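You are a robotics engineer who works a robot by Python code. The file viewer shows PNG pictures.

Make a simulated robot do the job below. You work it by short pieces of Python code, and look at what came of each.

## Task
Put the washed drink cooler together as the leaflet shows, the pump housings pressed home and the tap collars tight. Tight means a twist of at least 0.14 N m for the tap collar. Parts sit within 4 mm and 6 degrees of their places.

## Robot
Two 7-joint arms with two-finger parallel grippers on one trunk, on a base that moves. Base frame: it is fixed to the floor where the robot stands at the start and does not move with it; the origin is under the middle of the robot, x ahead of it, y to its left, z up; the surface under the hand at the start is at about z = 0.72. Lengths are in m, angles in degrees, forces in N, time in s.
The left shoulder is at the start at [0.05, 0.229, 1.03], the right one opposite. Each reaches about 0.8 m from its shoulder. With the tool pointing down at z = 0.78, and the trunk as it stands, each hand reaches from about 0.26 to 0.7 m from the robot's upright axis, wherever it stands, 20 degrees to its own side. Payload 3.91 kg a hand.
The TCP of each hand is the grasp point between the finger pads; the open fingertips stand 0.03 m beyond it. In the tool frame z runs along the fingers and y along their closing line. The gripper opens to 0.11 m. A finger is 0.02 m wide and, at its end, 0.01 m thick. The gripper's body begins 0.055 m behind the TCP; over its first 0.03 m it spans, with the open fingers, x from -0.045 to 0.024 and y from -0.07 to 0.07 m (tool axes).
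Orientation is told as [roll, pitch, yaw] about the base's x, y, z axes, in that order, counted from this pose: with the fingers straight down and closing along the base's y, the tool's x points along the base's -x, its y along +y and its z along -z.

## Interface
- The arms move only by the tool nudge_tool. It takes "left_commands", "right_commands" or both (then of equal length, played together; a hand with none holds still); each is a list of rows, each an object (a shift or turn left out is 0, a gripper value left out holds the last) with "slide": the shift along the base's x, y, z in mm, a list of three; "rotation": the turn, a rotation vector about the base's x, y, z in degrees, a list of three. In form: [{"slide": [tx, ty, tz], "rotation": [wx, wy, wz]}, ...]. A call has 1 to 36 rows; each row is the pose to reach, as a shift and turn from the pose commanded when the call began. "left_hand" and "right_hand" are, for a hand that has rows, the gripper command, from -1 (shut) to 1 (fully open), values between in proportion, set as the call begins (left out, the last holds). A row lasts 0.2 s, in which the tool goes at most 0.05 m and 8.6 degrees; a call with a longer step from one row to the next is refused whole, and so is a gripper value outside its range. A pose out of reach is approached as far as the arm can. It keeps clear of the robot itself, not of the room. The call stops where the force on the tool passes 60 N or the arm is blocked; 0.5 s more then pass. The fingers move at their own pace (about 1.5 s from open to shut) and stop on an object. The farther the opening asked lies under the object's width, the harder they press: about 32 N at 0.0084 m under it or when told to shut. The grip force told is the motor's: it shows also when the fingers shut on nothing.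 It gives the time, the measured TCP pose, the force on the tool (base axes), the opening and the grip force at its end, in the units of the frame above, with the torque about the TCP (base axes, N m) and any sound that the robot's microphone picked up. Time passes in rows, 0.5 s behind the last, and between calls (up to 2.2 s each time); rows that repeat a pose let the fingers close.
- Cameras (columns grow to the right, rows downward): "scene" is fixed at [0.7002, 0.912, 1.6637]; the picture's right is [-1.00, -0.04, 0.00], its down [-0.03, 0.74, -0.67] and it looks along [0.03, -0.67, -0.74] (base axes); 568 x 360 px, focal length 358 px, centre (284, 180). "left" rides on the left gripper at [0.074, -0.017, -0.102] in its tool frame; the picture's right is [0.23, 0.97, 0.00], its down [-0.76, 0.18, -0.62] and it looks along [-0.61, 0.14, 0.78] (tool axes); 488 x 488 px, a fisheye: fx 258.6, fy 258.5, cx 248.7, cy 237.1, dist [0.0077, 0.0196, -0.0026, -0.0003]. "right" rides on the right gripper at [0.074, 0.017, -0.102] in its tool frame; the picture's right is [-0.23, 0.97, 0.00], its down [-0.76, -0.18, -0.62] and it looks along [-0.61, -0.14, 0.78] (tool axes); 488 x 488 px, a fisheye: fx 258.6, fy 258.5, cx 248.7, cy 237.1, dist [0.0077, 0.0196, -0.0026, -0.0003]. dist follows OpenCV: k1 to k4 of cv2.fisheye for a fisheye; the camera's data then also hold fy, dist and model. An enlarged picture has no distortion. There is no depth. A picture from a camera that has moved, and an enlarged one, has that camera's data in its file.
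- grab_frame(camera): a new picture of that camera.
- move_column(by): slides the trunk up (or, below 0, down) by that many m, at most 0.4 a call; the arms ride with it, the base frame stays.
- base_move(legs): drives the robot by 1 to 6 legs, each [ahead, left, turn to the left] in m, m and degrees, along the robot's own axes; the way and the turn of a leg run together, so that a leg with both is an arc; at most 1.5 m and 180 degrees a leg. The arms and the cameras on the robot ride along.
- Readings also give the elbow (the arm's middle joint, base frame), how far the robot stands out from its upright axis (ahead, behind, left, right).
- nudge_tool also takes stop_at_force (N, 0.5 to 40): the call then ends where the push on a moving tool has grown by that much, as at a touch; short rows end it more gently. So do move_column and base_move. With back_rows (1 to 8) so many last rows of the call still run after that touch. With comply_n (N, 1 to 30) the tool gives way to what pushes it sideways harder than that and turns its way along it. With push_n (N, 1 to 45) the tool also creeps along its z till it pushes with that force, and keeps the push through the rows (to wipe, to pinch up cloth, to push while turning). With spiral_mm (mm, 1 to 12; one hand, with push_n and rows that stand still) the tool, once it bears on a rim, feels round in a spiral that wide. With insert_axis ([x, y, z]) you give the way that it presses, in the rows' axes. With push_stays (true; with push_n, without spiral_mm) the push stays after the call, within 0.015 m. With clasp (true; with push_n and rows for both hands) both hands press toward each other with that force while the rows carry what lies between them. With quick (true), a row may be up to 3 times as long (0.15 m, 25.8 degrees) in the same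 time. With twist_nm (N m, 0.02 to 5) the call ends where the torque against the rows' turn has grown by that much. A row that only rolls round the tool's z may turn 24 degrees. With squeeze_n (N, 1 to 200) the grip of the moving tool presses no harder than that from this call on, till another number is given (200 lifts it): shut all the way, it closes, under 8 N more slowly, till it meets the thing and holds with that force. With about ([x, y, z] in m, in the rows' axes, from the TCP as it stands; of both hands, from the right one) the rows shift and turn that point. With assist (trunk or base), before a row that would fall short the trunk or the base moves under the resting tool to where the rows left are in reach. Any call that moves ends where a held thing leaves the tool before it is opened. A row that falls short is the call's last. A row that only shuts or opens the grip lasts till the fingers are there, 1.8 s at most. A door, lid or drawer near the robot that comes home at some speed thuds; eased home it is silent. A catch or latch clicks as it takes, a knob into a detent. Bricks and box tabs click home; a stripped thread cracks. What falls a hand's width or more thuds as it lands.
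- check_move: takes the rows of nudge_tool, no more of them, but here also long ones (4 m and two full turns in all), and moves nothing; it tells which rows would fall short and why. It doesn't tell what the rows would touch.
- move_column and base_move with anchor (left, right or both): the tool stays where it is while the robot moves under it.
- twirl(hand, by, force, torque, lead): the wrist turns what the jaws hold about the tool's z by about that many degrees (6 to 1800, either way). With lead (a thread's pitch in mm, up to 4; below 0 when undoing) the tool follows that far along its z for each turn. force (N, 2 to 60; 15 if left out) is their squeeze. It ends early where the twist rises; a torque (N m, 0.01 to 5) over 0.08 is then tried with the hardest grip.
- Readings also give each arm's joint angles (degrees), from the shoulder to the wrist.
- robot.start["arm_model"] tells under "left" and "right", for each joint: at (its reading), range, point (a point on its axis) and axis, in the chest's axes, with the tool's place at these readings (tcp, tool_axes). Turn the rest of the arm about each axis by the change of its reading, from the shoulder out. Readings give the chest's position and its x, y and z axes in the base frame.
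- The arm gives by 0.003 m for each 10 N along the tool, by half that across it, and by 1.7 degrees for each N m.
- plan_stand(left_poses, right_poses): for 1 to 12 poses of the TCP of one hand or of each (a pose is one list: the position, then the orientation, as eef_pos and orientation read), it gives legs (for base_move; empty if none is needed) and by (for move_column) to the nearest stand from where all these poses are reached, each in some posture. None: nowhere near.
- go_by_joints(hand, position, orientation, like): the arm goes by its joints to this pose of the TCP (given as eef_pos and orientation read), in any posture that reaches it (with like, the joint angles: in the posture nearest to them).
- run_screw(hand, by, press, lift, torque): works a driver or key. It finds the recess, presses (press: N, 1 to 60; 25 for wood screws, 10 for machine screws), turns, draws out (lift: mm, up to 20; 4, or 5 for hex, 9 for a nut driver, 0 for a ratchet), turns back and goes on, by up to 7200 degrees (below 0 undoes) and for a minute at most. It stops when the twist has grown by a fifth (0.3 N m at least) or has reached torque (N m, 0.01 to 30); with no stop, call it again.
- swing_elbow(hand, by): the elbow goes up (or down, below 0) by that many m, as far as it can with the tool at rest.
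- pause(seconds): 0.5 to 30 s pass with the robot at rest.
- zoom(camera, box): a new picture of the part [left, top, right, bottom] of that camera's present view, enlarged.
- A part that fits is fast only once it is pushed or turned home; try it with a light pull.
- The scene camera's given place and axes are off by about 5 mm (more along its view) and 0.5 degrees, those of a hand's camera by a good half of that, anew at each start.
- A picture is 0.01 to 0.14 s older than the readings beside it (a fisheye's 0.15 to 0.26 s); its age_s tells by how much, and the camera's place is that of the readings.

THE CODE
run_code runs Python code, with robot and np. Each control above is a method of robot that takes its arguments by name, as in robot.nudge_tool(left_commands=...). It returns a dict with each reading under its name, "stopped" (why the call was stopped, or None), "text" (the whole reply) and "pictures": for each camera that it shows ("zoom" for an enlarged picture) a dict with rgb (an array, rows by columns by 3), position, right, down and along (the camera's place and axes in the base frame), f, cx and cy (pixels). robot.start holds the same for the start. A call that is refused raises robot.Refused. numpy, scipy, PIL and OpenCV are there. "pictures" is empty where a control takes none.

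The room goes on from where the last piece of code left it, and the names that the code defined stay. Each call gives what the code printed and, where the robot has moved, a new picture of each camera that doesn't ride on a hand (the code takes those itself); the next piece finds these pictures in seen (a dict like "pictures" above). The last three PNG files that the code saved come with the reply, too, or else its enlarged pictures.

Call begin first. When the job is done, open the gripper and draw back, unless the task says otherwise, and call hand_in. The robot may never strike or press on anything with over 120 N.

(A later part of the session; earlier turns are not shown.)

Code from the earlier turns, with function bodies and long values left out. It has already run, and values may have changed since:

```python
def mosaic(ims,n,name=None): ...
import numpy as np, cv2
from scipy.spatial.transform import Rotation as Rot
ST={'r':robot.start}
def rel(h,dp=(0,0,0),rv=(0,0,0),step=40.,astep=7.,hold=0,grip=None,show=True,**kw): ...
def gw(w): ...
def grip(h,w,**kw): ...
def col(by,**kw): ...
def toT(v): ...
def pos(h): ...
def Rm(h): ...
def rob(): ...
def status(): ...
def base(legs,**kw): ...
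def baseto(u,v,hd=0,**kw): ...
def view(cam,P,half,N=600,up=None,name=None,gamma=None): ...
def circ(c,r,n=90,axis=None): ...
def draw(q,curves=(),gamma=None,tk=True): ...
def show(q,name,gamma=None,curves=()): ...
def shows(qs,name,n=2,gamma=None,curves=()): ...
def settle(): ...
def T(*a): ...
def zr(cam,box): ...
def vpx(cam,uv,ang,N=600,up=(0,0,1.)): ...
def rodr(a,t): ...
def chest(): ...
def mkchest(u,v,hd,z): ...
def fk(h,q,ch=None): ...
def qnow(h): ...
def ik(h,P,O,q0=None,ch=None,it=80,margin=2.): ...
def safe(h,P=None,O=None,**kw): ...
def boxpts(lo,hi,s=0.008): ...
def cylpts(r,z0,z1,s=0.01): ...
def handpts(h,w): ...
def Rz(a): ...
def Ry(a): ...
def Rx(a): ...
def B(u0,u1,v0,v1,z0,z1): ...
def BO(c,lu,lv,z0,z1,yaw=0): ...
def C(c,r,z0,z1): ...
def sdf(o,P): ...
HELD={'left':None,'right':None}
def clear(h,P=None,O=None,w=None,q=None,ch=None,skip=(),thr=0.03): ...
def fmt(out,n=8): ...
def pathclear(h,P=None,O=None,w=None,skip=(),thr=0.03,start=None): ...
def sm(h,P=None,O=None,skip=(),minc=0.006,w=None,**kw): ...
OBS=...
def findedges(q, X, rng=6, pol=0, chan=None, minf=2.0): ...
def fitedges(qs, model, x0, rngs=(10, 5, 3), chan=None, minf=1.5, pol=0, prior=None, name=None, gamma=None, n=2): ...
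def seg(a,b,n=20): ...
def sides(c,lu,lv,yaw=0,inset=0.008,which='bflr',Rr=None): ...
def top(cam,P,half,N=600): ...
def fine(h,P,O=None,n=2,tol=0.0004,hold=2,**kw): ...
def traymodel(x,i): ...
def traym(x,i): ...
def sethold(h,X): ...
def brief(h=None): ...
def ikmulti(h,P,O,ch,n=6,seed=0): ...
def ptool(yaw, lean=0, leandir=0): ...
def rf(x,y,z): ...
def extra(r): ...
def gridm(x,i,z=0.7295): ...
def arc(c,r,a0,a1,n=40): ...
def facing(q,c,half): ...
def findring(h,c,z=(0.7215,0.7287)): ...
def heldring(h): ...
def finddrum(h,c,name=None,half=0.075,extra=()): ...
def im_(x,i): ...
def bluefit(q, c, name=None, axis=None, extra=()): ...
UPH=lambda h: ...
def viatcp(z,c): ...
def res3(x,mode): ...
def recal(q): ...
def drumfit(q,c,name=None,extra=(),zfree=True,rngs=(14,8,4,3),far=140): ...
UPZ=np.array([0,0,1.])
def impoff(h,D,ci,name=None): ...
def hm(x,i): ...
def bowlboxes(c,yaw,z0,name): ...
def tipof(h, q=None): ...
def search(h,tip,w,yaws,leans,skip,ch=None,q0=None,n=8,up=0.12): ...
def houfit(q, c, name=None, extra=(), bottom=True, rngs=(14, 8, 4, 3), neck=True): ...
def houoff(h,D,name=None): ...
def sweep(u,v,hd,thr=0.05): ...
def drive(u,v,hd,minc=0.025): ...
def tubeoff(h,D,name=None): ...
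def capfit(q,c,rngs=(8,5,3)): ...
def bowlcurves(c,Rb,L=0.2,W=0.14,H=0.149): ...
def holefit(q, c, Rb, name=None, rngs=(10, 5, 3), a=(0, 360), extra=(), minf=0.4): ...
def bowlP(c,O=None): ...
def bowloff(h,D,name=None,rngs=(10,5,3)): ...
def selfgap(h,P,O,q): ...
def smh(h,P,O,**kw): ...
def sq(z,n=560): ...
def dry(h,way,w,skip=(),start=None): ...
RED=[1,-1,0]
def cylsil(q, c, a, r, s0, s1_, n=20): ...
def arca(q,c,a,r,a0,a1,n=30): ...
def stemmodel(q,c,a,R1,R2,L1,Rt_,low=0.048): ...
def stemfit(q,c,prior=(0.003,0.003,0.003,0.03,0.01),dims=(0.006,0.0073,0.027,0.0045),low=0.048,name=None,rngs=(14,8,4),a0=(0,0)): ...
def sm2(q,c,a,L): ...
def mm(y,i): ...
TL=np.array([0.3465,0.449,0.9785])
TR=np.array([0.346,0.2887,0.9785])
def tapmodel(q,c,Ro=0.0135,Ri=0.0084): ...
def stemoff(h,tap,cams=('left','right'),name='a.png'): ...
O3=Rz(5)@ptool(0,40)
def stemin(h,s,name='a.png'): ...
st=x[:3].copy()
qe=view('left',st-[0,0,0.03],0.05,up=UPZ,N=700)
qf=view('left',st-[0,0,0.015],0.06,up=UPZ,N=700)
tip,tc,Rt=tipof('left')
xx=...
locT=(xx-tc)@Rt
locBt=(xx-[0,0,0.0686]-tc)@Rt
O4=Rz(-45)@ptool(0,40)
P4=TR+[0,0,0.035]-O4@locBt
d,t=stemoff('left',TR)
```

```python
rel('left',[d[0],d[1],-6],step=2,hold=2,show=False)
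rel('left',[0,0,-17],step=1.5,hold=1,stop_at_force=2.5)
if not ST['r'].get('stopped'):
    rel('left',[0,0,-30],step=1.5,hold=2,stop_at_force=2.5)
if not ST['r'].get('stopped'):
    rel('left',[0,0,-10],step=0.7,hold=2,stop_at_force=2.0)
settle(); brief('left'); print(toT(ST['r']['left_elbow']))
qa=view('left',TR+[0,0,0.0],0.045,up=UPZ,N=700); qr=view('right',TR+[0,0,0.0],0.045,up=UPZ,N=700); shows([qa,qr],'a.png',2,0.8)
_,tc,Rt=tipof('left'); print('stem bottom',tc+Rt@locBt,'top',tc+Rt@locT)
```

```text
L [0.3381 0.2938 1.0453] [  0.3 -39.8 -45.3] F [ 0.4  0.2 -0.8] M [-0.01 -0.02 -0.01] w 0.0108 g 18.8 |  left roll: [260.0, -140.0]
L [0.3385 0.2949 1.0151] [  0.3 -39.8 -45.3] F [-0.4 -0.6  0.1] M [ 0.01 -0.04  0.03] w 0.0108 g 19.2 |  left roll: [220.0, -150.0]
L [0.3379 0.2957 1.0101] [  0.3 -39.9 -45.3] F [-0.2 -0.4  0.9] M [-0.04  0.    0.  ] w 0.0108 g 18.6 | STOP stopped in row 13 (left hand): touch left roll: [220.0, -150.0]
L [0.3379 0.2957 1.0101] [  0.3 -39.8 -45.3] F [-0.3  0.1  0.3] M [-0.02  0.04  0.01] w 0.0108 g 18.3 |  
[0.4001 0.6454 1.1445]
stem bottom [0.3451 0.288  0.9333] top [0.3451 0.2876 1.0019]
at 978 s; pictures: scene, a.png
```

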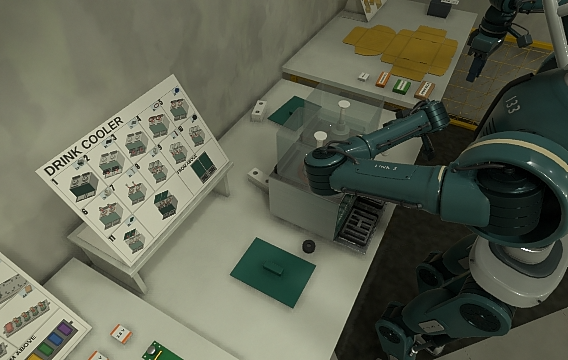

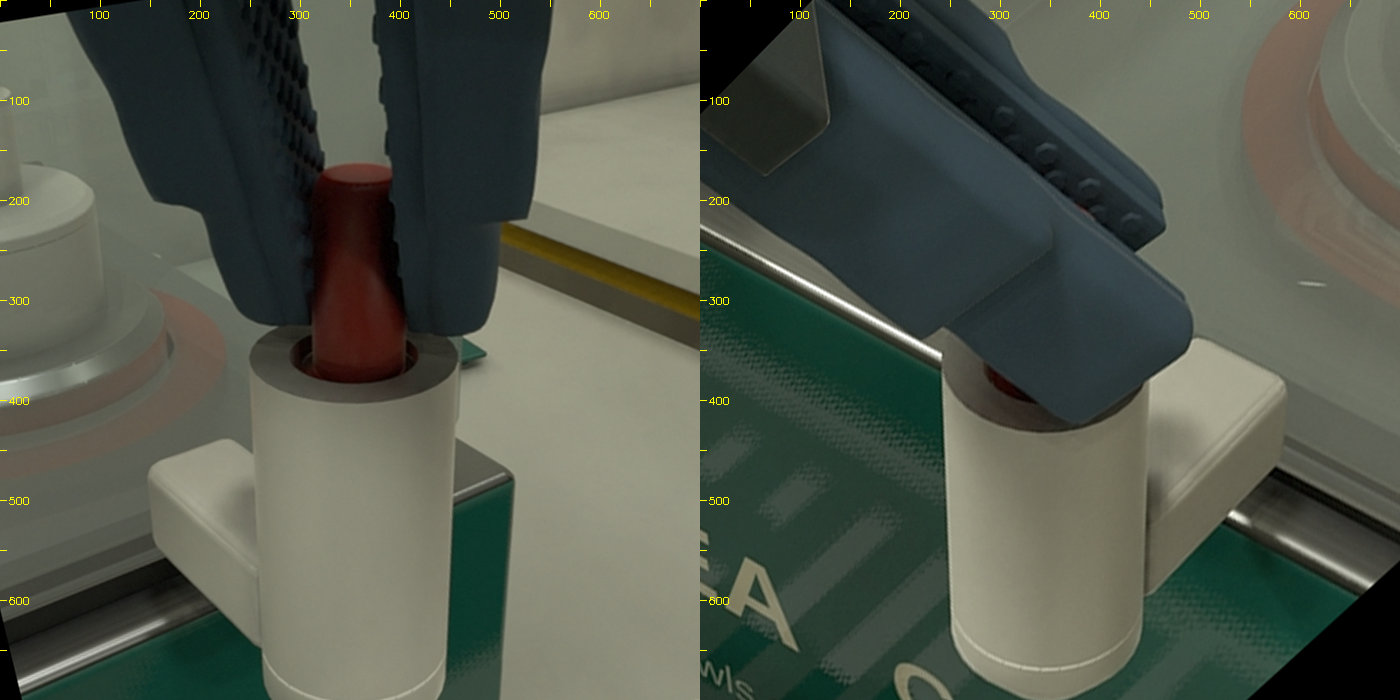

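```python
grip('left',0.022); HELD['left']=None
settle(); qa=view('left',TR+[0,0,0.0],0.045,up=UPZ,N=600)
rel('left',[0,0,35],step=6,hold=1,stop_at_force=4)
OBS['stemR']=C(TR,0.0065,0.97,1.0015)
sm('left',[0.325,0.31,1.16],O4,step=25)
settle()
qb=view('left',TR,0.045,up=UPZ,N=600); qc=view('right',TR,0.045,up=UPZ,N=600); qd=view('right',TL,0.045,up=UPZ,N=600)
shows([qa,qb,qc,qd],'a.png',2,0.8)
for k in ['colL','colR','lidL','lidLh','lidR','lidRh','bowlLf','bowlLl','bowlLtap','bowlLarm','trayL']: print(k,OBS[k][1:3],OBS[k][3] if OBS[k][0]=='cyl' else '')
```

```text
L [0.3378 0.2957 1.0101] [  0.3 -39.8 -45.3] F [-0.2  0.4  0.2] M [-0.02  0.02  0.01] w 0.0218 g 0.2 |  left roll: [220.0, -150.0]
L [0.3383 0.2948 1.0455] [  0.3 -39.8 -45.3] F [ 0.2 -0.8 -0.5] M [-0.    0.03 -0.01] w 0.0218 g 0.0 |  left roll: [260.0, -140.0]
   near: fing-bowlRf 24, fing-stemR 29
L [0.3239 0.3116 1.1593] [  0.2 -40.1 -44.9] F [ 0.3  0.3 -0.3] M [ 0.01 -0.02 -0.04] w 0.0218 g 0.0 |  left roll: [270.0, -110.0]
colL (array([0.449 , 0.577 , 0.7285]), 0.02) 0.008500000000000008
colR (array([0.507 , 0.165 , 0.7285]), 0.02) 0.008500000000000008
lidL (array([0.505 , 0.698 , 0.7245]), array([0.103 , 0.073 , 0.0045])) 
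lidLh (array([0.505, 0.698, 0.733]), array([0.03 , 0.011, 0.013])) 
lidR (array([0.795 , 0.    , 0.7245]), array([0.073 , 0.103 , 0.0045])) 
lidRh (array([0.795, 0.   , 0.733]), array([0.011, 0.03 , 0.013])) 
bowlLf (array([0.3965, 0.449 , 0.995 ]), array([0.002, 0.07 , 0.075])) 
bowlLl (array([0.4945, 0.517 , 0.995 ]), array([0.1  , 0.002, 0.075])) 
bowlLtap (array([0.3465, 0.449 , 0.9495]), 0.014) 0.029500000000000026
bowlLarm (array([0.3765, 0.449 , 0.931 ]), array([0.02 , 0.009, 0.011])) 
trayL (array([0.3405, 0.45  , 0.7505]), array([0.043 , 0.06  , 0.0105]))
at 983 s; pictures: scene, a.png
```

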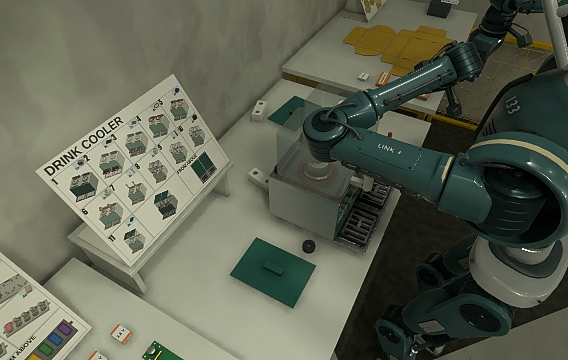

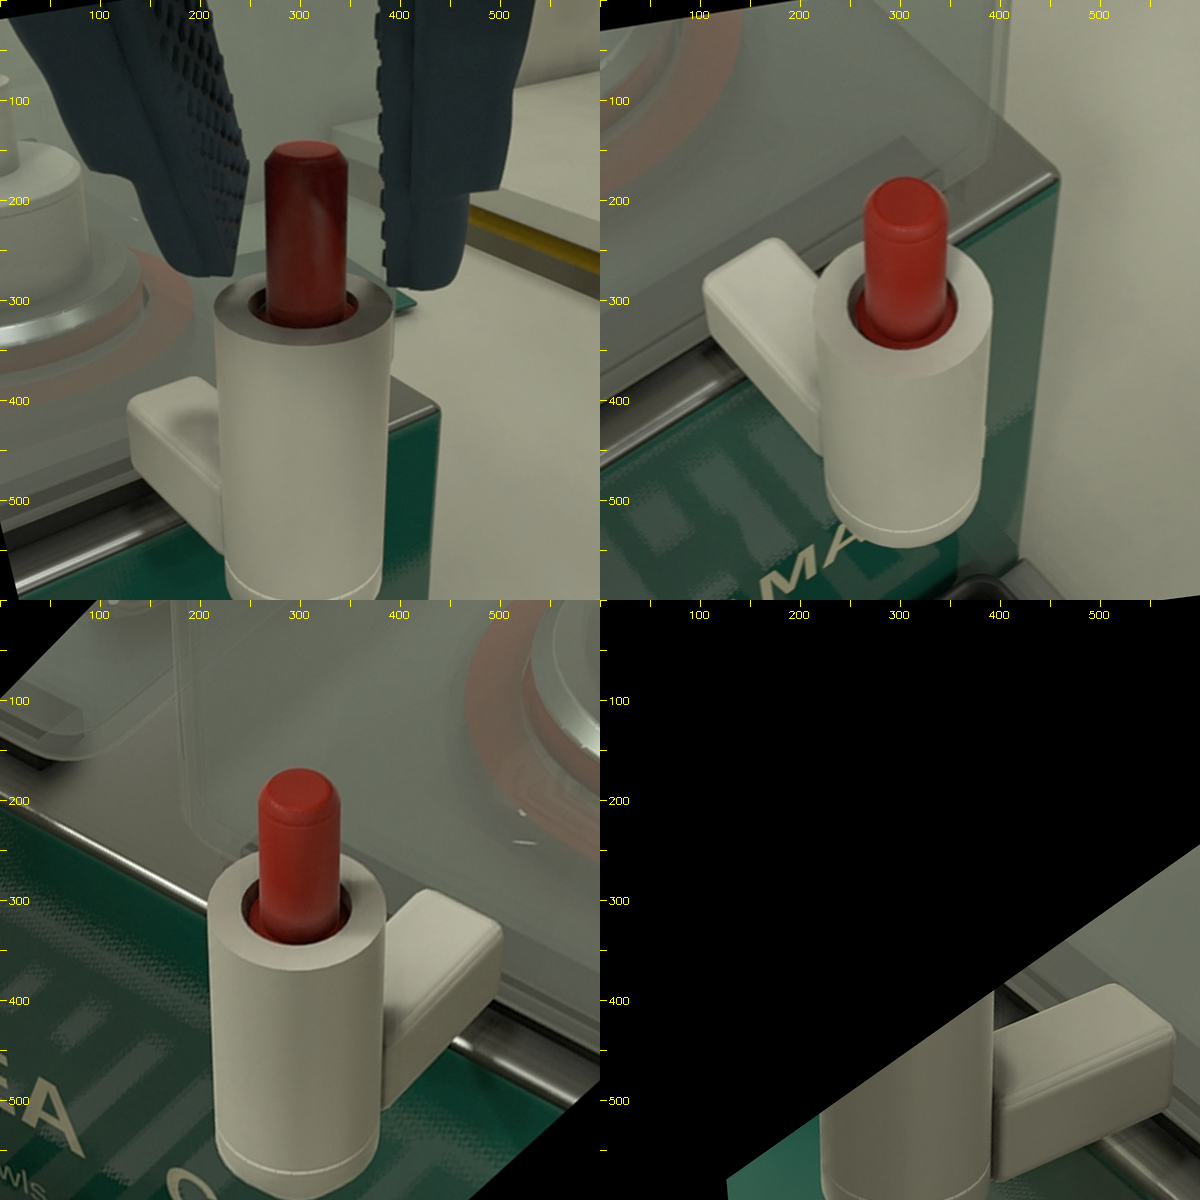

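```python
TL=np.array([0.3458,0.4475,0.9785]); TR=np.array([0.3451,0.288,0.9785])
cL=np.array([0.448,0.577,0.7372]); cR=np.array([0.5063,0.1625,0.7372])
print('pick left')
for (bu,bv,hd) in [(0,0.62,-15),(0,0.72,-15)]:
  ch=mkchest(bu,bv,hd,1.24)
  for lean in (10,15,20,25):
    O=Rz(-90)@ptool(0,lean); P=cL-[0,0,0.004]-0.0215*O[:,2]
    q,e=ik('left',P,O,[85,40,-110,90,60,-50,30],ch,it=200)
    print(bu,bv,hd,lean,np.round(q),round(e,4),fmt(clear('left',P,O,0.052,q,ch,skip=('colL',),thr=0.04),5))
print('turn leaned')
for (bu,bv,hd,cz) in [(0,0.62,-15,1.24),(0,0.62,-15,1.28),(0,0.62,0,1.28),(-0.05,0.55,0,1.28),(-0.1,0.45,0,1.28)]:
  ch=mkchest(bu,bv,hd,cz)
  for lean in (15,):
    r=[]
    for yaw in (25,0,-15,-35):
        O=Rz(yaw)@ptool(0,lean); P=TL+[0,0,0.001]-0.0215*O[:,2]
        q,e=ik('left',P,O,[83,11,-84,120,53,-90,76],ch,it=200)
        print(bu,bv,hd,cz,lean,yaw,np.round(q),round(e,4),fmt(clear('left',P,O,0.048,q,ch,skip=('bowlLtap','stemL'),thr=0.04),2))
print('vertical')
for (bu,bv,hd,cz) in [(0,0.62,-15,1.24),(0,0.62,-15,1.28),(0,0.62,0,1.28),(-0.05,0.55,0,1.28)]:
  ch=mkchest(bu,bv,hd,cz)
  for yaw in (-165,-195):
        O=ptool(yaw); P=TL+[0,0,0.0235]
        q,e=ik('left',P,O,[83,11,-84,120,53,-90,-60],ch,it=200)
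        print(bu,bv,hd,cz,yaw,np.round(q),round(e,4),fmt(clear('left',P,O,0.048,q,ch,skip=('bowlLtap','stemL'),thr=0.04),3))
```

```text
pick left
0 0.62 -15 10 [  70.   20. -119.   77.   78.  -42.   -9.] 0.0 fing-table 2, body-cooler 18, wrist-cooler 36, fing-cooler 38, fing-lidL 38
0 0.62 -15 15 [  70.   23. -119.   79.   78.  -37.  -11.] 0.0001 fing-table 1, body-cooler 25, fing-cooler 37, fing-lidL 37
0 0.62 -15 20 [  69.   25. -120.   80.   80.  -30.  -13.] 0.0001 fing-table 0, body-cooler 32, fing-lidL 35, fing-cooler 37
0 0.62 -15 25 [  70.   27. -122.   81.   84.  -23.  -17.] 0.0 fing-table -0, fing-lidL 33, fing-cooler 36, body-cooler 40
0 0.72 -15 10 [  67.    3. -115.   59.   84.  -47.  -13.] 0.0 fing-table 2, body-cooler 18, wrist-cooler 36, fing-cooler 38, fing-lidL 38
0 0.72 -15 15 [  67.    6. -115.   62.   84.  -41.  -13.] 0.0002 fing-table 1, body-cooler 25, fing-cooler 37, fing-lidL 37
0 0.72 -15 20 [  67.    9. -116.   65.   85.  -35.  -14.] 0.0001 fing-table 0, body-cooler 32, fing-lidL 35, fing-cooler 37
0 0.72 -15 25 [  66.   11. -117.   66.   87.  -29.  -17.] 0.0 fing-table -0, fing-lidL 33, fing-cooler 36, body-cooler 40
turn leaned
0 0.62 -15 1.24 15 25 [  68.   -5.  -80.   93.   57. -112.  130.] 0.0 body-bowlLf 19, fing-bowlLf 24
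0 0.62 -15 1.24 15 0 [  71.   -1.  -84.   99.   58. -104.  109.] 0.0 body-bowlLf 25, fing-bowlLarm 33
0 0.62 -15 1.24 15 -15 [ 73.   2. -86. 102.  59. -99.  96.] 0.0 body-bowlLf 20, fing-bowlLf 28
0 0.62 -15 1.24 15 -35 [ 76.   6. -87. 105.  62. -91.  77.] 0.0 body-bowlLf 13, fing-bowlLf 19
0 0.62 -15 1.28 15 25 [  64.   -4.  -83.   91.   53. -108.  129.] 0.0 body-bowlLf 19, fing-bowlLf 24
0 0.62 -15 1.28 15 0 [  68.   -0.  -87.   97.   54. -100.  109.] 0.0 body-bowlLf 25, fing-bowlLarm 33
0 0.62 -15 1.28 15 -15 [ 70.   3. -89. 100.  55. -95.  96.] 0.0001 body-bowlLf 20, fing-bowlLf 28
0 0.62 -15 1.28 15 -35 [ 72.   6. -91. 103.  57. -88.  77.] 0.0 body-bowlLf 13, fing-bowlLf 19
0 0.62 0 1.28 15 25 [  66.  -20.  -87.   78.   52. -103.  119.] 0.0 body-bowlLf 19, fing-bowlLf 24
0 0.62 0 1.28 15 0 [ 69. -16. -90.  85.  54. -96.  99.] 0.0 body-bowlLf 25, fing-bowlLarm 33
0 0.62 0 1.28 15 -15 [ 71. -13. -92.  88.  56. -91.  85.] 0.0 body-bowlLf 20, fing-bowlLf 28
0 0.62 0 1.28 15 -35 [ 73. -10. -93.  91.  59. -84.  67.] 0.0001 body-bowlLf 13, fing-bowlLf 19
-0.05 0.55 0 1.28 15 25 [  67.   -6.  -86.   86.   53. -102.  114.] 0.0001 body-bowlLf 19, fing-bowlLf 24
-0.05 0.55 0 1.28 15 0 [ 70.  -2. -89.  92.  55. -93.  93.] 0.0001 body-bowlLf 25, fing-bowlLarm 33
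-0.05 0.55 0 1.28 15 -15 [ 72.   1. -90.  95.  57. -88.  79.] 0.0 body-bowlLf 20, fing-bowlLf 28
-0.05 0.55 0 1.28 15 -35 [ 74.   4. -92.  97.  61. -81.  59.] 0.0 body-bowlLf 13, fing-bowlLf 19
-0.1 0.45 0 1.28 15 25 [ 69.  11. -84.  95.  55. -98. 106.] 0.0 body-bowlLf 19, fing-bowlLf 24
-0.1 0.45 0 1.28 15 0 [ 72.  16. -87. 100.  57. -89.  84.] 0.0 body-bowlLf 25, fing-bowlLarm 33
-0.1 0.45 0 1.28 15 -15 [ 73.  18. -89. 101.  60. -84.  69.] 0.0 body-bowlLf 20, fing-bowlLf 28
-0.1 0.45 0 1.28 15 -35 [ 75.  21. -91. 102.  64. -77.  48.] 0.0001 body-bowlLf 13, fing-bowlLf 19
vertical
0 0.62 -15 1.24 -165 [ 76.   2. -84.  92.  76. -96. -62.] 0.0001 body-bowlLf 11, body-bowlLr 19, cam-bowlLf 26
0 0.62 -15 1.24 -195 [ 80.   3. -88.  92.  80. -92. -91.] 0.0 body-bowlLf 11, body-bowlLl 22, fing-bowlLf 27
0 0.62 -15 1.28 -165 [ 72.   2. -87.  91.  72. -92. -63.] 0.0001 body-bowlLf 11, body-bowlLr 19, cam-bowlLf 26
0 0.62 -15 1.28 -195 [ 77.   2. -92.  91.  77. -88. -91.] 0.0 body-bowlLf 11, body-bowlLl 22, fing-bowlLf 27
0 0.62 0 1.28 -165 [ 73. -15. -90.  76.  73. -91. -74.] 0.0001 body-bowlLf 11, body-bowlLr 19, cam-bowlLf 26
0 0.62 0 1.28 -195 [  77.  -15.  -94.   76.   78.  -87. -103.] 0.0001 body-bowlLf 11, body-bowlLl 22, fing-bowlLf 27
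-0.05 0.55 0 1.28 -165 [ 75.  -3. -89.  82.  75. -90. -80.] 0.0 body-bowlLf 11, body-bowlLr 19, cam-bowlLf 26
-0.05 0.55 0 1.28 -195 [  78.   -3.  -93.   82.   79.  -86. -110.] 0.0 body-bowlLf 11, body-bowlLl 22, fing-bowlLf 27
at 983 s; pictures: none, as the robot has not moved
```

```python
drive(-0.003,0.66,-15)
O5=Rz(-90)@ptool(0,15)
way=[([0.46,0.66,1.15],Rz(-75)@ptool(0,20)),([0.45,0.63,0.98],O5),([0.448,0.60,0.83],O5)]
dry('left',way,0.055)
for P,O in way:
    sm('left',P,O,step=20,grip=gw(0.055),stop_at_force=(8 if P[2]<1 else None)) if P[2]<1 else sm('left',P,O,step=25,grip=gw(0.055))
    print('elbow',toT(ST['r']['left_elbow']),fmt(clear('left',q=qnow('left'),thr=0.06),4))
settle()
qa=top('left',cL,0.04,N=800); show(qa,'a.png',0.6,[circ(cL,0.02),circ(cL,0.0072)])
qb=view('left',cL,0.05,up=UPZ,N=800); show(qb,'b.png',0.6)
```

```text
robot [ -0.0019   0.6652 -14.8   ] None []
[0.46 0.66 1.15] q [ 81.  42. -62. 111.  88. -93.   7.] err 0.0000 elbow [0.39 0.99 1.21] | clear
[0.45 0.63 0.98] q [ 66.  36. -75. 105.  74. -81. -10.] err 0.0000 elbow [0.38 0.97 1.14] | clear
[0.448 0.6   0.83 ] q [ 54.  27. -82.  87.  63. -65. -15.] err 0.0000 elbow [0.36 0.93 1.08] | clear
L [0.4605 0.6605 1.1512] [  0.  -20.2 -75.3] F [ 0.1  0.2 -0.5] M [ 0.01 -0.   -0.01] w 0.0547 g 0.0 |  left roll: [180.0, -160.0]
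elbow [0.3893 0.994  1.2103] clear
L [0.4495 0.6288 0.98  ] [  0.  -14.6 -89.5] F [ 1.  -0.9  0. ] M [-0.03  0.02  0.  ] w 0.0547 g 0.0 |  left roll: [160.0, -200.0]
elbow [0.3797 0.9667 1.1349] clear
L [0.4477 0.5996 0.8298] [  0.1 -14.8 -90. ] F [-1.2  0.1  0.6] M [0.01 0.02 0.  ] w 0.0547 g 0.0 |  left roll: [160.0, -220.0]
elbow [0.3606 0.9311 1.0783] body-cooler 42, fing-cooler 54, body-bowlLl 56
at 1003 s; pictures: scene, a.png, b.png
```

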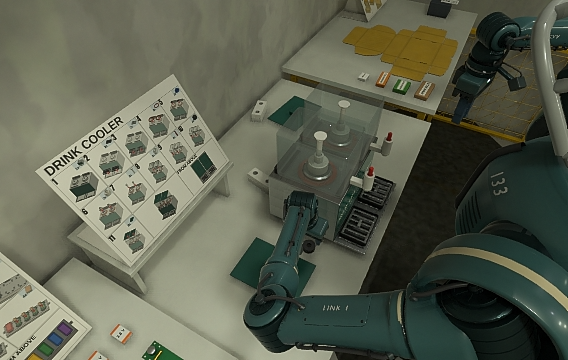

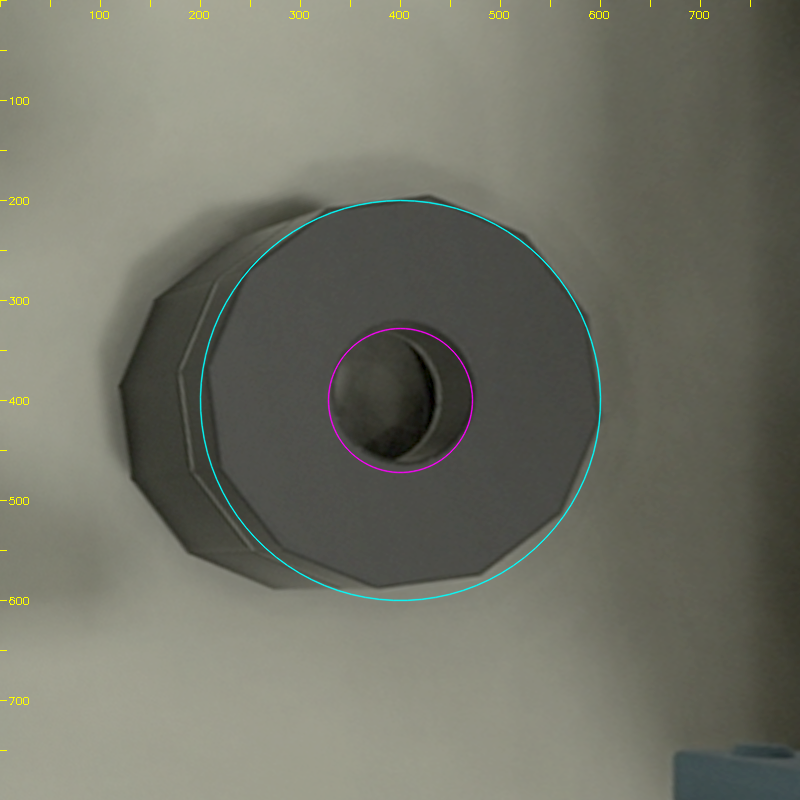

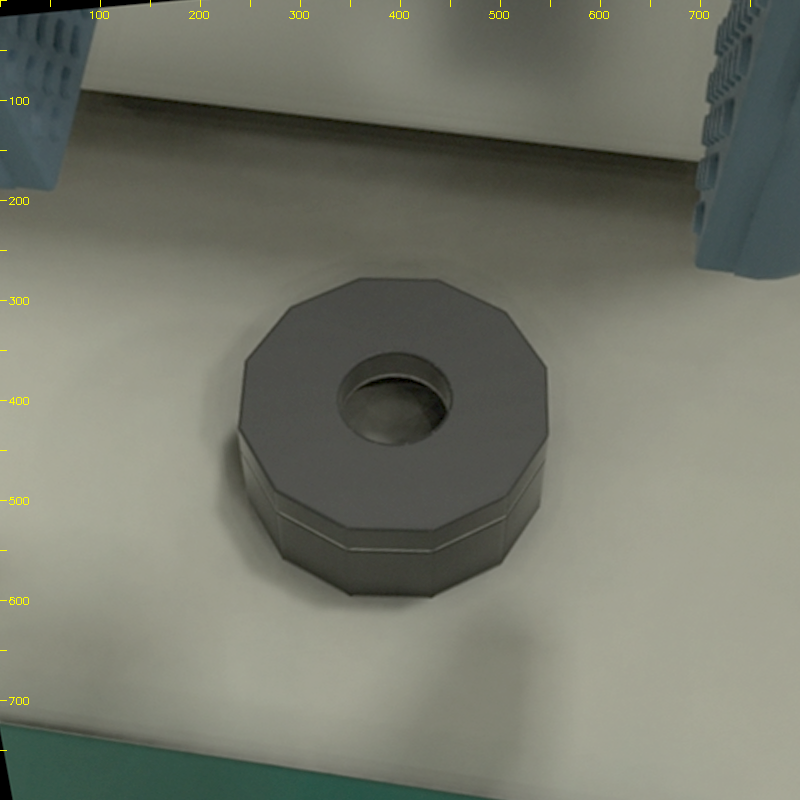

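```python
def poly12(c,R,yaw,Rr=None,inset=0.12,n=7):
    # yaw = direction of a flat's normal
    Rr=np.eye(3) if Rr is None else Rr; out=[]
    for k in range(12):
        a0,a1=np.radians(yaw-15+30*k),np.radians(yaw+15+30*k)
        A=R*np.array([np.cos(a0),np.sin(a0),0]); Bq=R*np.array([np.cos(a1),np.sin(a1),0])
        out.append(np.asarray(c)+seg(A+(Bq-A)*inset,Bq-(Bq-A)*inset,n)@Rr.T)
    return out
def colfit(q,c,yaw,name='a.png',rngs=(12,6,4)):
    x=fitedges([q],lambda y,i:poly12([y[0],y[1],c[2]],y[3],y[2])+[circ([y[0],y[1],c[2]],y[4],40)],[c[0],c[1],yaw,0.0198,0.0072],rngs=rngs,minf=0.4,name=name,gamma=0.6)
    return x
x=colfit(qb,cL+[0.0009,-0.0003,0],7)
cL2=np.array([x[0],x[1],cL[2]]); yL=x[2]
O5=Rz(-90+yL)@ptool(0,15)
tip,tc,Rt=tipof('left')
# fingertip centre 9.5 mm under the collar's top; pads centred on the collar's axis 5 mm below the top
def colgrip(c,O): return c-[0,0,0.005]-0.0235*O[:,2]
Pg=colgrip(cL2,O5); print(Pg,fmt(clear('left',Pg,O5,0.052,skip=('colL',),thr=0.04)))
d=(Pg+[0,0,0.022]-tc)*1000; rv=Rot.from_matrix(O5@Rt.T).as_rotvec(degrees=True)
rel('left',d,rv,step=8,astep=2,hold=2,stop_at_force=4,grip=gw(0.052))
settle(); qb=view('left',cL2,0.045,up=UPZ,N=800); x=colfit(qb,cL2,yL,'b.png'); tip,tc,Rt=tipof('left')
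cL2=np.array([x[0],x[1],cL[2]]); print((colgrip(cL2,O5)-tc)*1000,Rot.from_matrix(Rz(-90+x[2])@ptool(0,15)@Rt.T).as_rotvec(degrees=True))
```

```text
fit [0.4488 0.5766 7.4867 0.0199 0.0072] n 124 med px 0.55
[0.448  0.5826 0.7549] fing-table 2, body-cooler 23, fing-cooler 33, fing-lidL 33
L [0.4495 0.5823 0.7772] [ -0.3 -15.3 -82.9] F [ 0.7 -0.5  0.2] M [-0.02  0.02 -0.01] w 0.0517 g 0.0 |  left roll: [170.0, -210.0]
fit [0.4503 0.5771 7.5794 0.02   0.0073] n 114 med px 0.33
[  0.2426   0.5155 -22.8652] [ 0.3921 -0.1978  0.5481]
at 1006 s; pictures: scene, a.png, b.png
```

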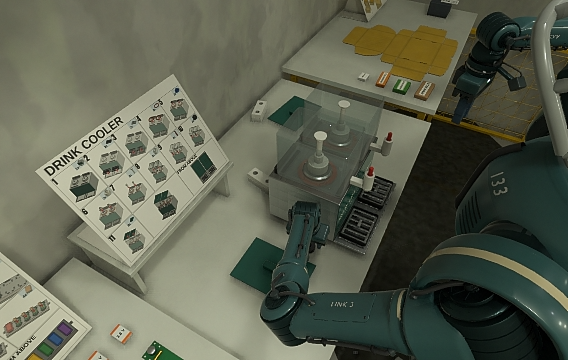

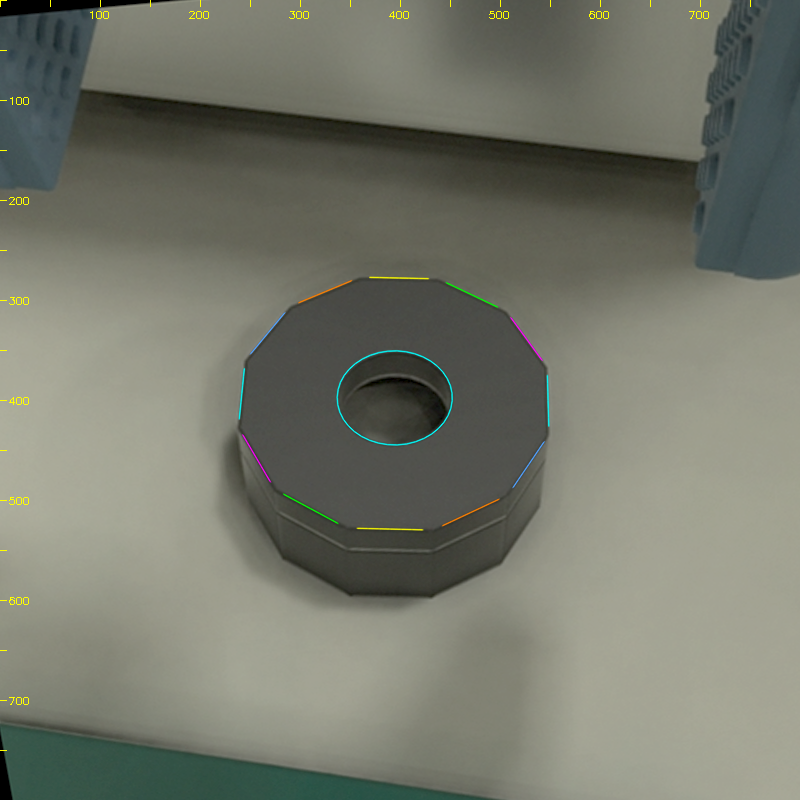

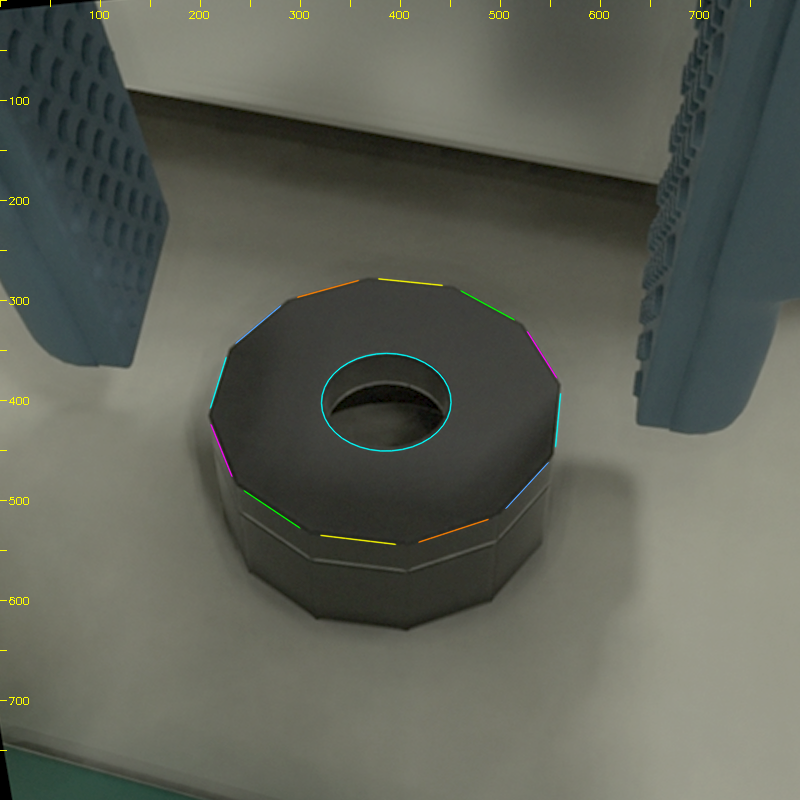

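```python
d=(colgrip(cL2,O5)-tc)*1000; rv=Rot.from_matrix(Rz(-90+x[2])@ptool(0,15)@Rt.T).as_rotvec(degrees=True)
rel('left',d,rv,step=3,hold=2,stop_at_force=3)
grip('left',0.044)
grip('left',0.0,squeeze_n=20)
settle(); qa=view('left',cL2,0.04,up=UPZ,N=700); xa=colfit(qa,cL2,yL,None); _,tca,Rta=tipof('left')
print('collar top in tool',(np.array([xa[0],xa[1],cL2[2]])-tca)@Rta,'up in tool',UPZ@Rta)
rel('left',[0,4,25],step=4,hold=2,stop_at_force=4)
settle(); _,tc,Rt=tipof('left'); locC=(np.array([xa[0],xa[1],cL2[2]])-tca)@Rta; c=tc+Rt@locC
qb=view('left',c,0.04,up=UPZ,N=700)
mosaic([draw(qa,poly12([xa[0],xa[1],cL2[2]],xa[3],xa[2]),0.6),draw(qb,poly12(c,xa[3],xa[2],Rt@Rta.T),0.6)],2,'a.png')
```

```text
L [0.4505 0.5833 0.753 ] [  0.2 -15.2 -82. ] F [ 0.4 -0.1 -0.8] M [0.02 0.01 0.01] w 0.0517 g 0.0 |  left roll: [170.0, -220.0]
L [0.4504 0.5832 0.753 ] [  0.2 -15.2 -82. ] F [ 0.2 -0.  -0.6] M [ 0.03  0.   -0.01] w 0.0444 g 0.1 |  left roll: [170.0, -220.0]
L [0.4504 0.5832 0.753 ] [  0.2 -15.2 -82. ] F [-0.7 -0.8 -0.5] M [-0.02  0.01  0.  ] w 0.0383 g 18.4 |  left roll: [170.0, -220.0]
fit [0.4499 0.5771 7.8778 0.0199 0.007 ] n 120 med px 0.53
collar top in tool [-0.0012 -0.0001  0.0172] up in tool [-0.2611  0.0029 -0.9653]
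L [0.4498 0.5876 0.7777] [  0.2 -15.2 -82. ] F [-0.4  0.2 -0.9] M [0.04 0.01 0.04] w 0.0383 g 18.7 |  left roll: [170.0, -210.0]
at 1013 s; pictures: scene, a.png
```

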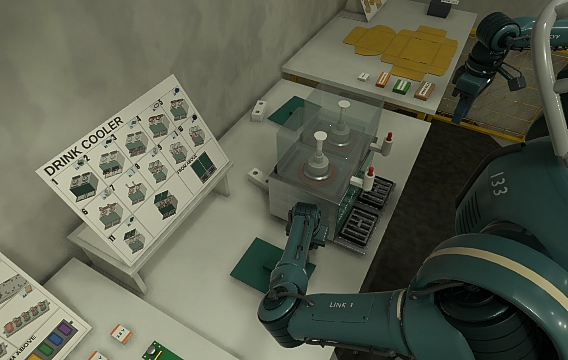

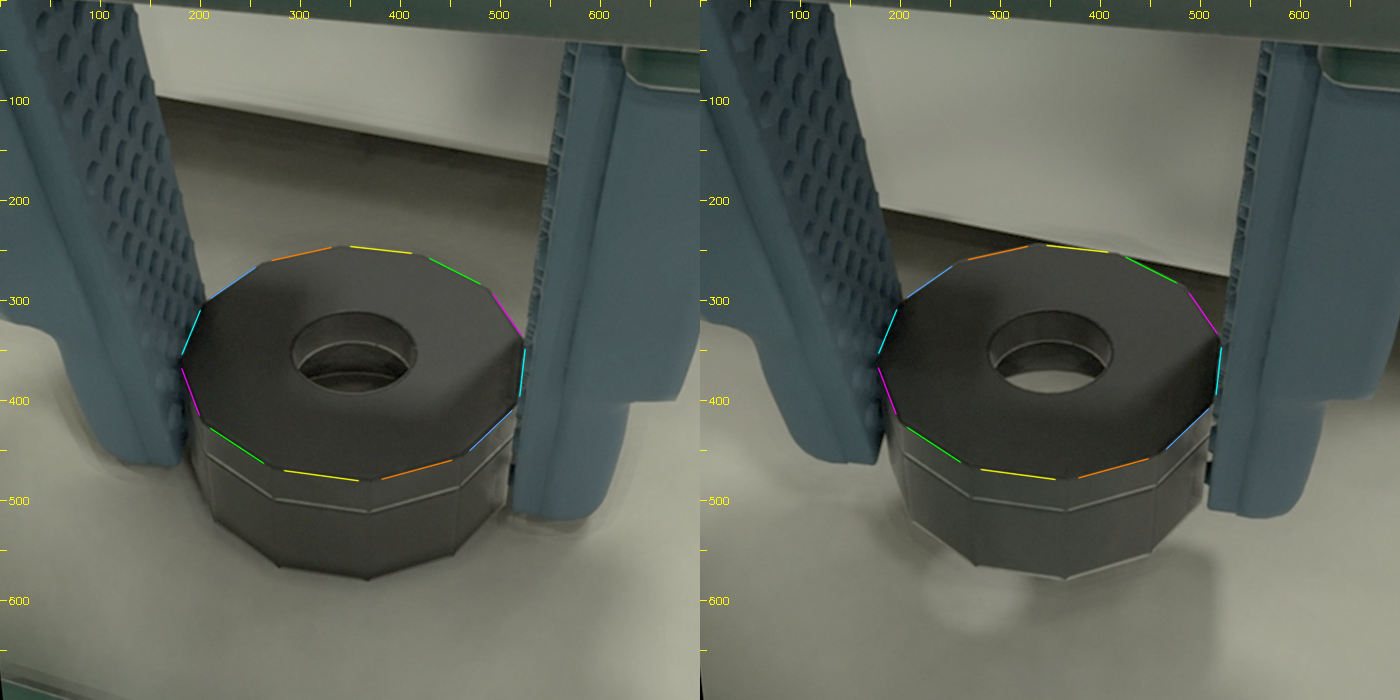

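```python
locU=UPZ@Rta; locC[1]=0
OBS.pop('colL',None)
Pn,Rn=pos('left'),Rm('left')
sethold('left',np.vstack([circ(Pn+Rn@locC-[0,0,dz],0.02,16) for dz in (0,0.008,0.016)]))
sm('left',[0.45,0.63,0.98],O5,step=20,stop_at_force=8)
sm('left',[0.44,0.64,1.15],Rz(-60)@ptool(0,15),step=25)
col(0.03); drive(-0.03,0.58,-5); status()
def Ocol(yaw): 
    O=Rz(yaw)@ptool(0,15); u=O@locU; r=np.cross(u,UPZ); return Rot.from_rotvec(r).as_matrix()@O
O6=Ocol(20); P6=TL+[0,0,0.023+0.012+0.016]-O6@locC
way=[([0.35,0.50,1.17],Ocol(-15)),(P6+[0,0,0.06],O6),(P6,O6)]
dry('left',way,0.039)
for P,O in way: sm('left',P,O,step=20)
settle(); status()
qa=view('left',TL+[0,0,0.02],0.05,up=UPZ,N=700); qr=view('right',TL+[0,0,0.02],0.05,up=UPZ,N=700); shows([qa,qr],'a.png',2,0.7)
```

```text
L [0.4494 0.6298 0.9807] [  0.1 -14.7 -82.9] F [-0.  -0.9 -0.7] M [ 0.   -0.01  0.02] w 0.0383 g 18.3 |  left roll: [170.0, -190.0]
L [0.4398 0.6389 1.1508] [ -0.1 -15.1 -60.1] F [-0.5 -0.   0.4] M [0.02 0.01 0.01] w 0.0383 g 18.6 |  left roll: [200.0, -140.0]
robot [-0.0278  0.5789 -4.9   ] None []
L [0.41   0.6316 1.181 ] [ -0.  -15.  -49.8] F [ 0.2 -0.2 -0.2] M [0.   0.04 0.01] w 0.0383 g 18.4 |  
R [0.2261 0.2505 1.1726] [-0.2  0.1 -5.3] F [-0.3 -0.4  0.8] M [-0.02  0.04  0.02] w 0.025 g 0.1 |  
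robot [-0.0278  0.5789 -4.9   ] chest z 1.2751 travel [-0.494, 0.009] t 1027.1
left q [81.6, 34.6, -62.8, 112.2, 84.1, -100.2, 29.3] elbow [0.3164 0.9377 1.2444]
right q [-23.0, 100.9, 41.0, 137.0, -70.3, 94.6, -126.1] elbow [0.0139 0.0376 1.3349]
[0.35 0.5  1.17] q [  86.    7.  -72.  106.   75. -107.   84.] err 0.0000 elbow [0.35 0.79 1.26] | clear
[0.341 0.446 1.106] q [  80.   -7.  -79.   92.   67. -110.  118.] err 0.0000 elbow [0.34 0.72 1.23] | fing-bowlLf 29, held-bowlLf 29
[0.341 0.446 1.046] q [  75.   -6.  -85.   91.   62. -104.  118.] err 0.0000 elbow [0.33 0.73 1.2 ] | held-stemL 17, fing-stemL 19, fing-bowlLf 27, held-bowlLf 29, held-bowlLtap 35
L [0.3505 0.5004 1.1688] [  0.2 -15.2 -14.9] F [-0.2 -0.4  0.2] M [0.   0.01 0.01] w 0.0383 g 18.3 |  left roll: [250.0, -90.0]
   near: held-bowlLf 29, fing-bowlLf 29
L [0.3382 0.4457 1.1047] [  0.2 -15.3  19.6] F [-0.5 -0.4 -0.5] M [-0.02 -0.01  0.02] w 0.0383 g 18.4 |  left roll: [290.0, -50.0]
   near: held-stemL 17, fing-stemL 18, fing-bowlLf 28, held-bowlLf 29
L [0.3411 0.4444 1.0457] [  0.1 -15.3  20. ] F [ 0.3  0.  -0.2] M [ 0.01 -0.    0.03] w 0.0383 g 18.1 |  left roll: [290.0, -60.0]
L [0.3412 0.4445 1.0462] [  0.1 -15.3  20. ] F [-1.2  0.3 -0.2] M [-0.01 -0.   -0.01] w 0.0383 g 18.2 |  
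R [0.2252 0.2527 1.1731] [-0.2  0.  -5.3] F [0.1 0.3 1.1] M [-0.04 -0.03  0.01] w 0.025 g 0.2 |  
robot [-0.0278  0.5789 -4.9   ] chest z 1.271 travel [-0.494, 0.009] t 1032.8
left q [84.8, -5.6, -92.7, 91.5, 71.9, -96.3, 122.0] elbow [0.3405 0.7239 1.2414]
right q [-22.7, 101.1, 41.3, 136.8, -69.7, 94.9, -126.1] elbow [0.0119 0.0422 1.3311]
at 1033 s; pictures: scene, a.png
```

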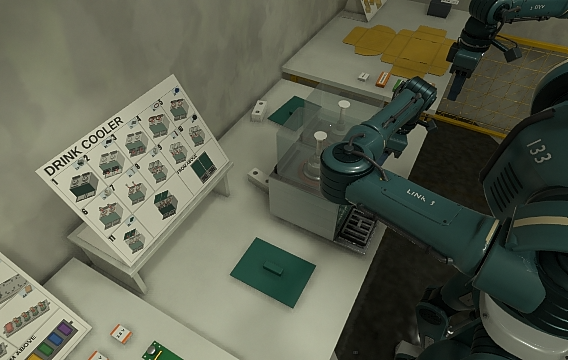

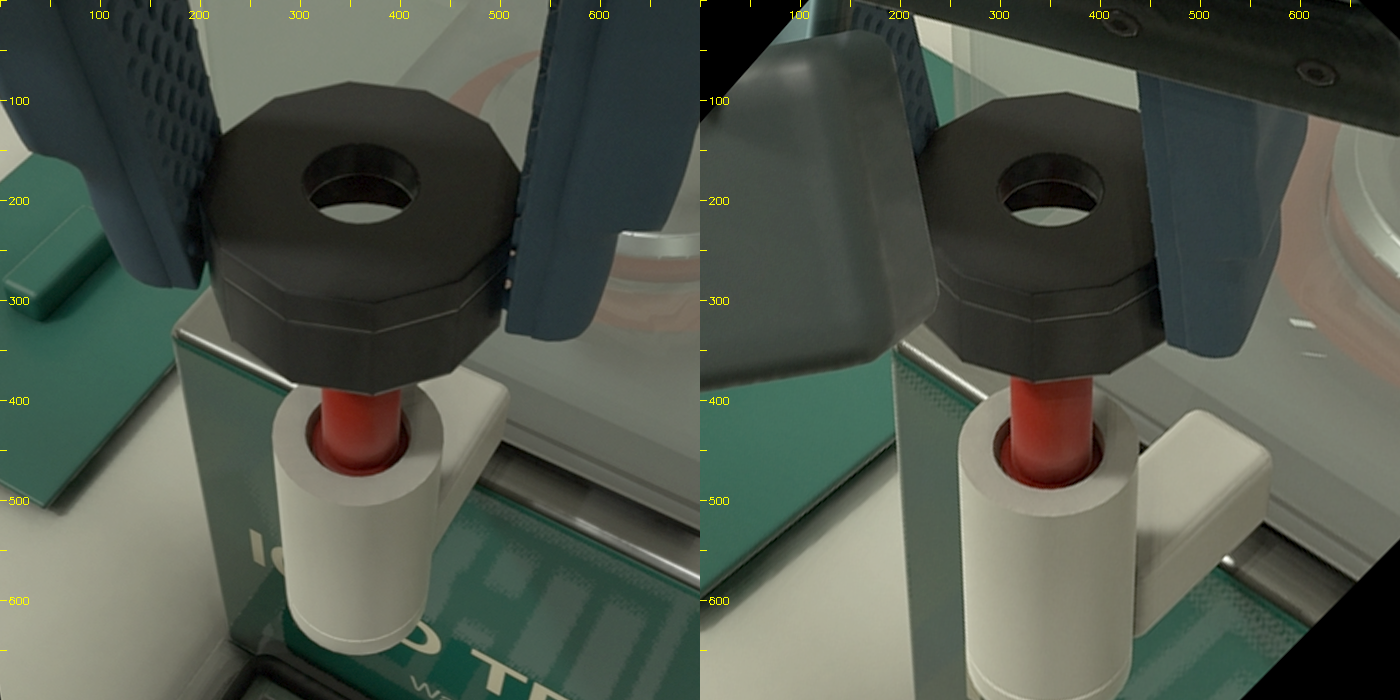

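```python
def coloff(h,tap,name='a.png',cams=('left','right'),tapvis=True):
    _,tc,Rt=tipof(h); c=tc+Rt@locC; ims=[]; A=[];bb=[]; mono=None
    yaw=np.degrees(np.arctan2(Rt[1,1],Rt[0,1]))%30
    for cam in cams:
        q=view(cam,(tap+c)/2-[0,0,0.008],0.05,up=UPZ,N=750); e=q['right'].copy(); e[2]=0; e/=np.linalg.norm(e)
        def tm(y,i):
            p=np.array([y[0],y[1],tap[2]])
            return ([arca(q,p,UPZ,0.0083,-100,100,30),arca(q,p,UPZ,0.0134,-105,105,40)] if tapvis else [])+cylsil(q,p,-UPZ,0.0134,0.016,0.028,20)+[arca(q,p-[0,0,0.046],UPZ,0.0134,-70,70,30)]
        t=fitedges([q],tm,tap[:2],rngs=(16,8,4,3),minf=0.4); tp=np.array([t[0],t[1],tap[2]])
        def cm(y,i):
            p=np.array([y[0],y[1],c[2]]); P12=poly12(p,0.0199,yaw); dcam=q['position']-p; dcam[2]=0; dcam/=np.linalg.norm(dcam)
            nrm=[Rz(yaw+30*k)@[1,0,0] for k in range(12)]
            return [circ(p,0.0072,40)]+[P12[k] for k in range(12) if abs(nrm[k]@Rt[:,1])<0.6]+[P12[k]-[0,0,0.016] for k in range(12) if nrm[k]@dcam>0.6 and abs(nrm[k]@Rt[:,1])<0.6]
        s=fitedges([q],cm,(c+(tp-tap)*(cam!=h))[:2],rngs=(16,8,4,3),minf=0.3); cp=np.array([s[0],s[1],c[2]])
        A.append(e[:2]); bb.append((tp-cp)@e)
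        if cam==h: mono=(tp-cp)[:2]*1000; print('  collar vs tool',np.round((cp-c)*1000,2))
        ims.append(draw(q,tm(t,0)+cm(s,0),0.6))
    mosaic(ims,len(ims),name)
    d=np.linalg.lstsq(np.array(A),np.array(bb),rcond=None)[0]*1000
    print('per view',np.round(np.array(bb)*1000,2),'stereo move',d,'mono',mono,'collar top z',c[2]); return d,mono
d,mono=coloff('left',TL)
```

```text
fit [0.3463 0.4464] n 135 med px 0.26
fit [0.3468 0.4466] n 86 med px 0.59
  collar vs tool [0.08 0.04 0.  ]
fit [0.3451 0.4472] n 131 med px 0.25
fit [0.3457 0.4476] n 71 med px 0.80
per view [-0.01 -0.08] stereo move [-0.3302 -0.1791] mono [-0.5087 -0.2832] collar top z 1.03019078539791
at 1033 s; pictures: a.png
```

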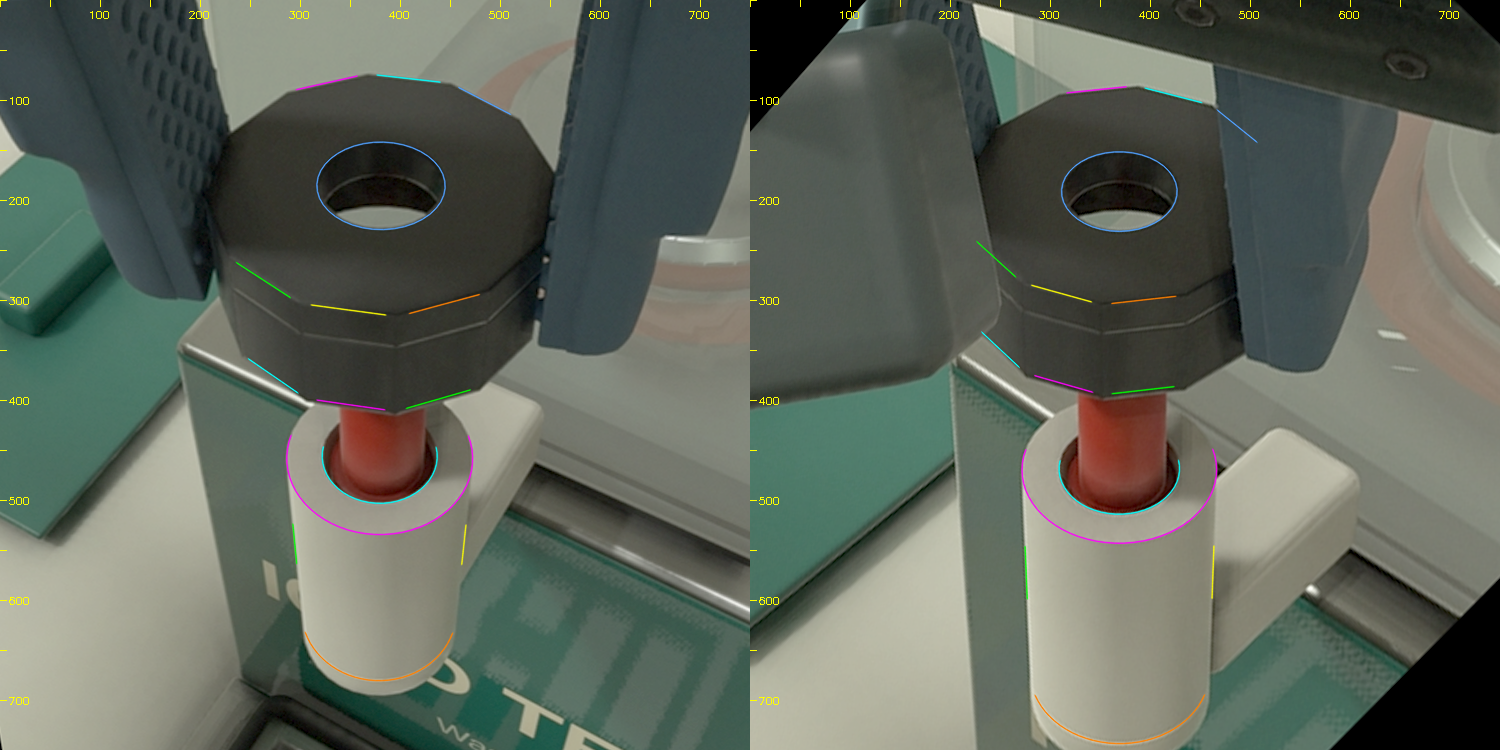

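```python
rel('left',[-0.4,-0.2,-12],step=3,hold=1,show=False)
rel('left',[0,0,-19],step=1.5,hold=2,stop_at_force=2.5)
settle(); d,mono=coloff('left',TL,tapvis=False)
```

```text
L [0.3399 0.4449 1.0157] [  0.1 -15.3  20. ] F [-0.9 -0.3 -0.6] M [0.   0.02 0.01] w 0.0383 g 18.3 |  left roll: [290.0, -60.0]
fit [0.3454 0.4469] n 58 med px 0.03
fit [0.3458 0.4472] n 92 med px 0.62
  collar vs tool [ 0.03 -0.02  0.  ]
fit [0.3447 0.4469] n 61 med px 0.19
fit [0.3453 0.4474] n 69 med px 0.89
per view [ 0.04 -0.  ] stereo move [-0.1611 -0.1372] mono [-0.3884 -0.2684] collar top z 0.9996804689428579
at 1038 s; pictures: scene, a.png
```

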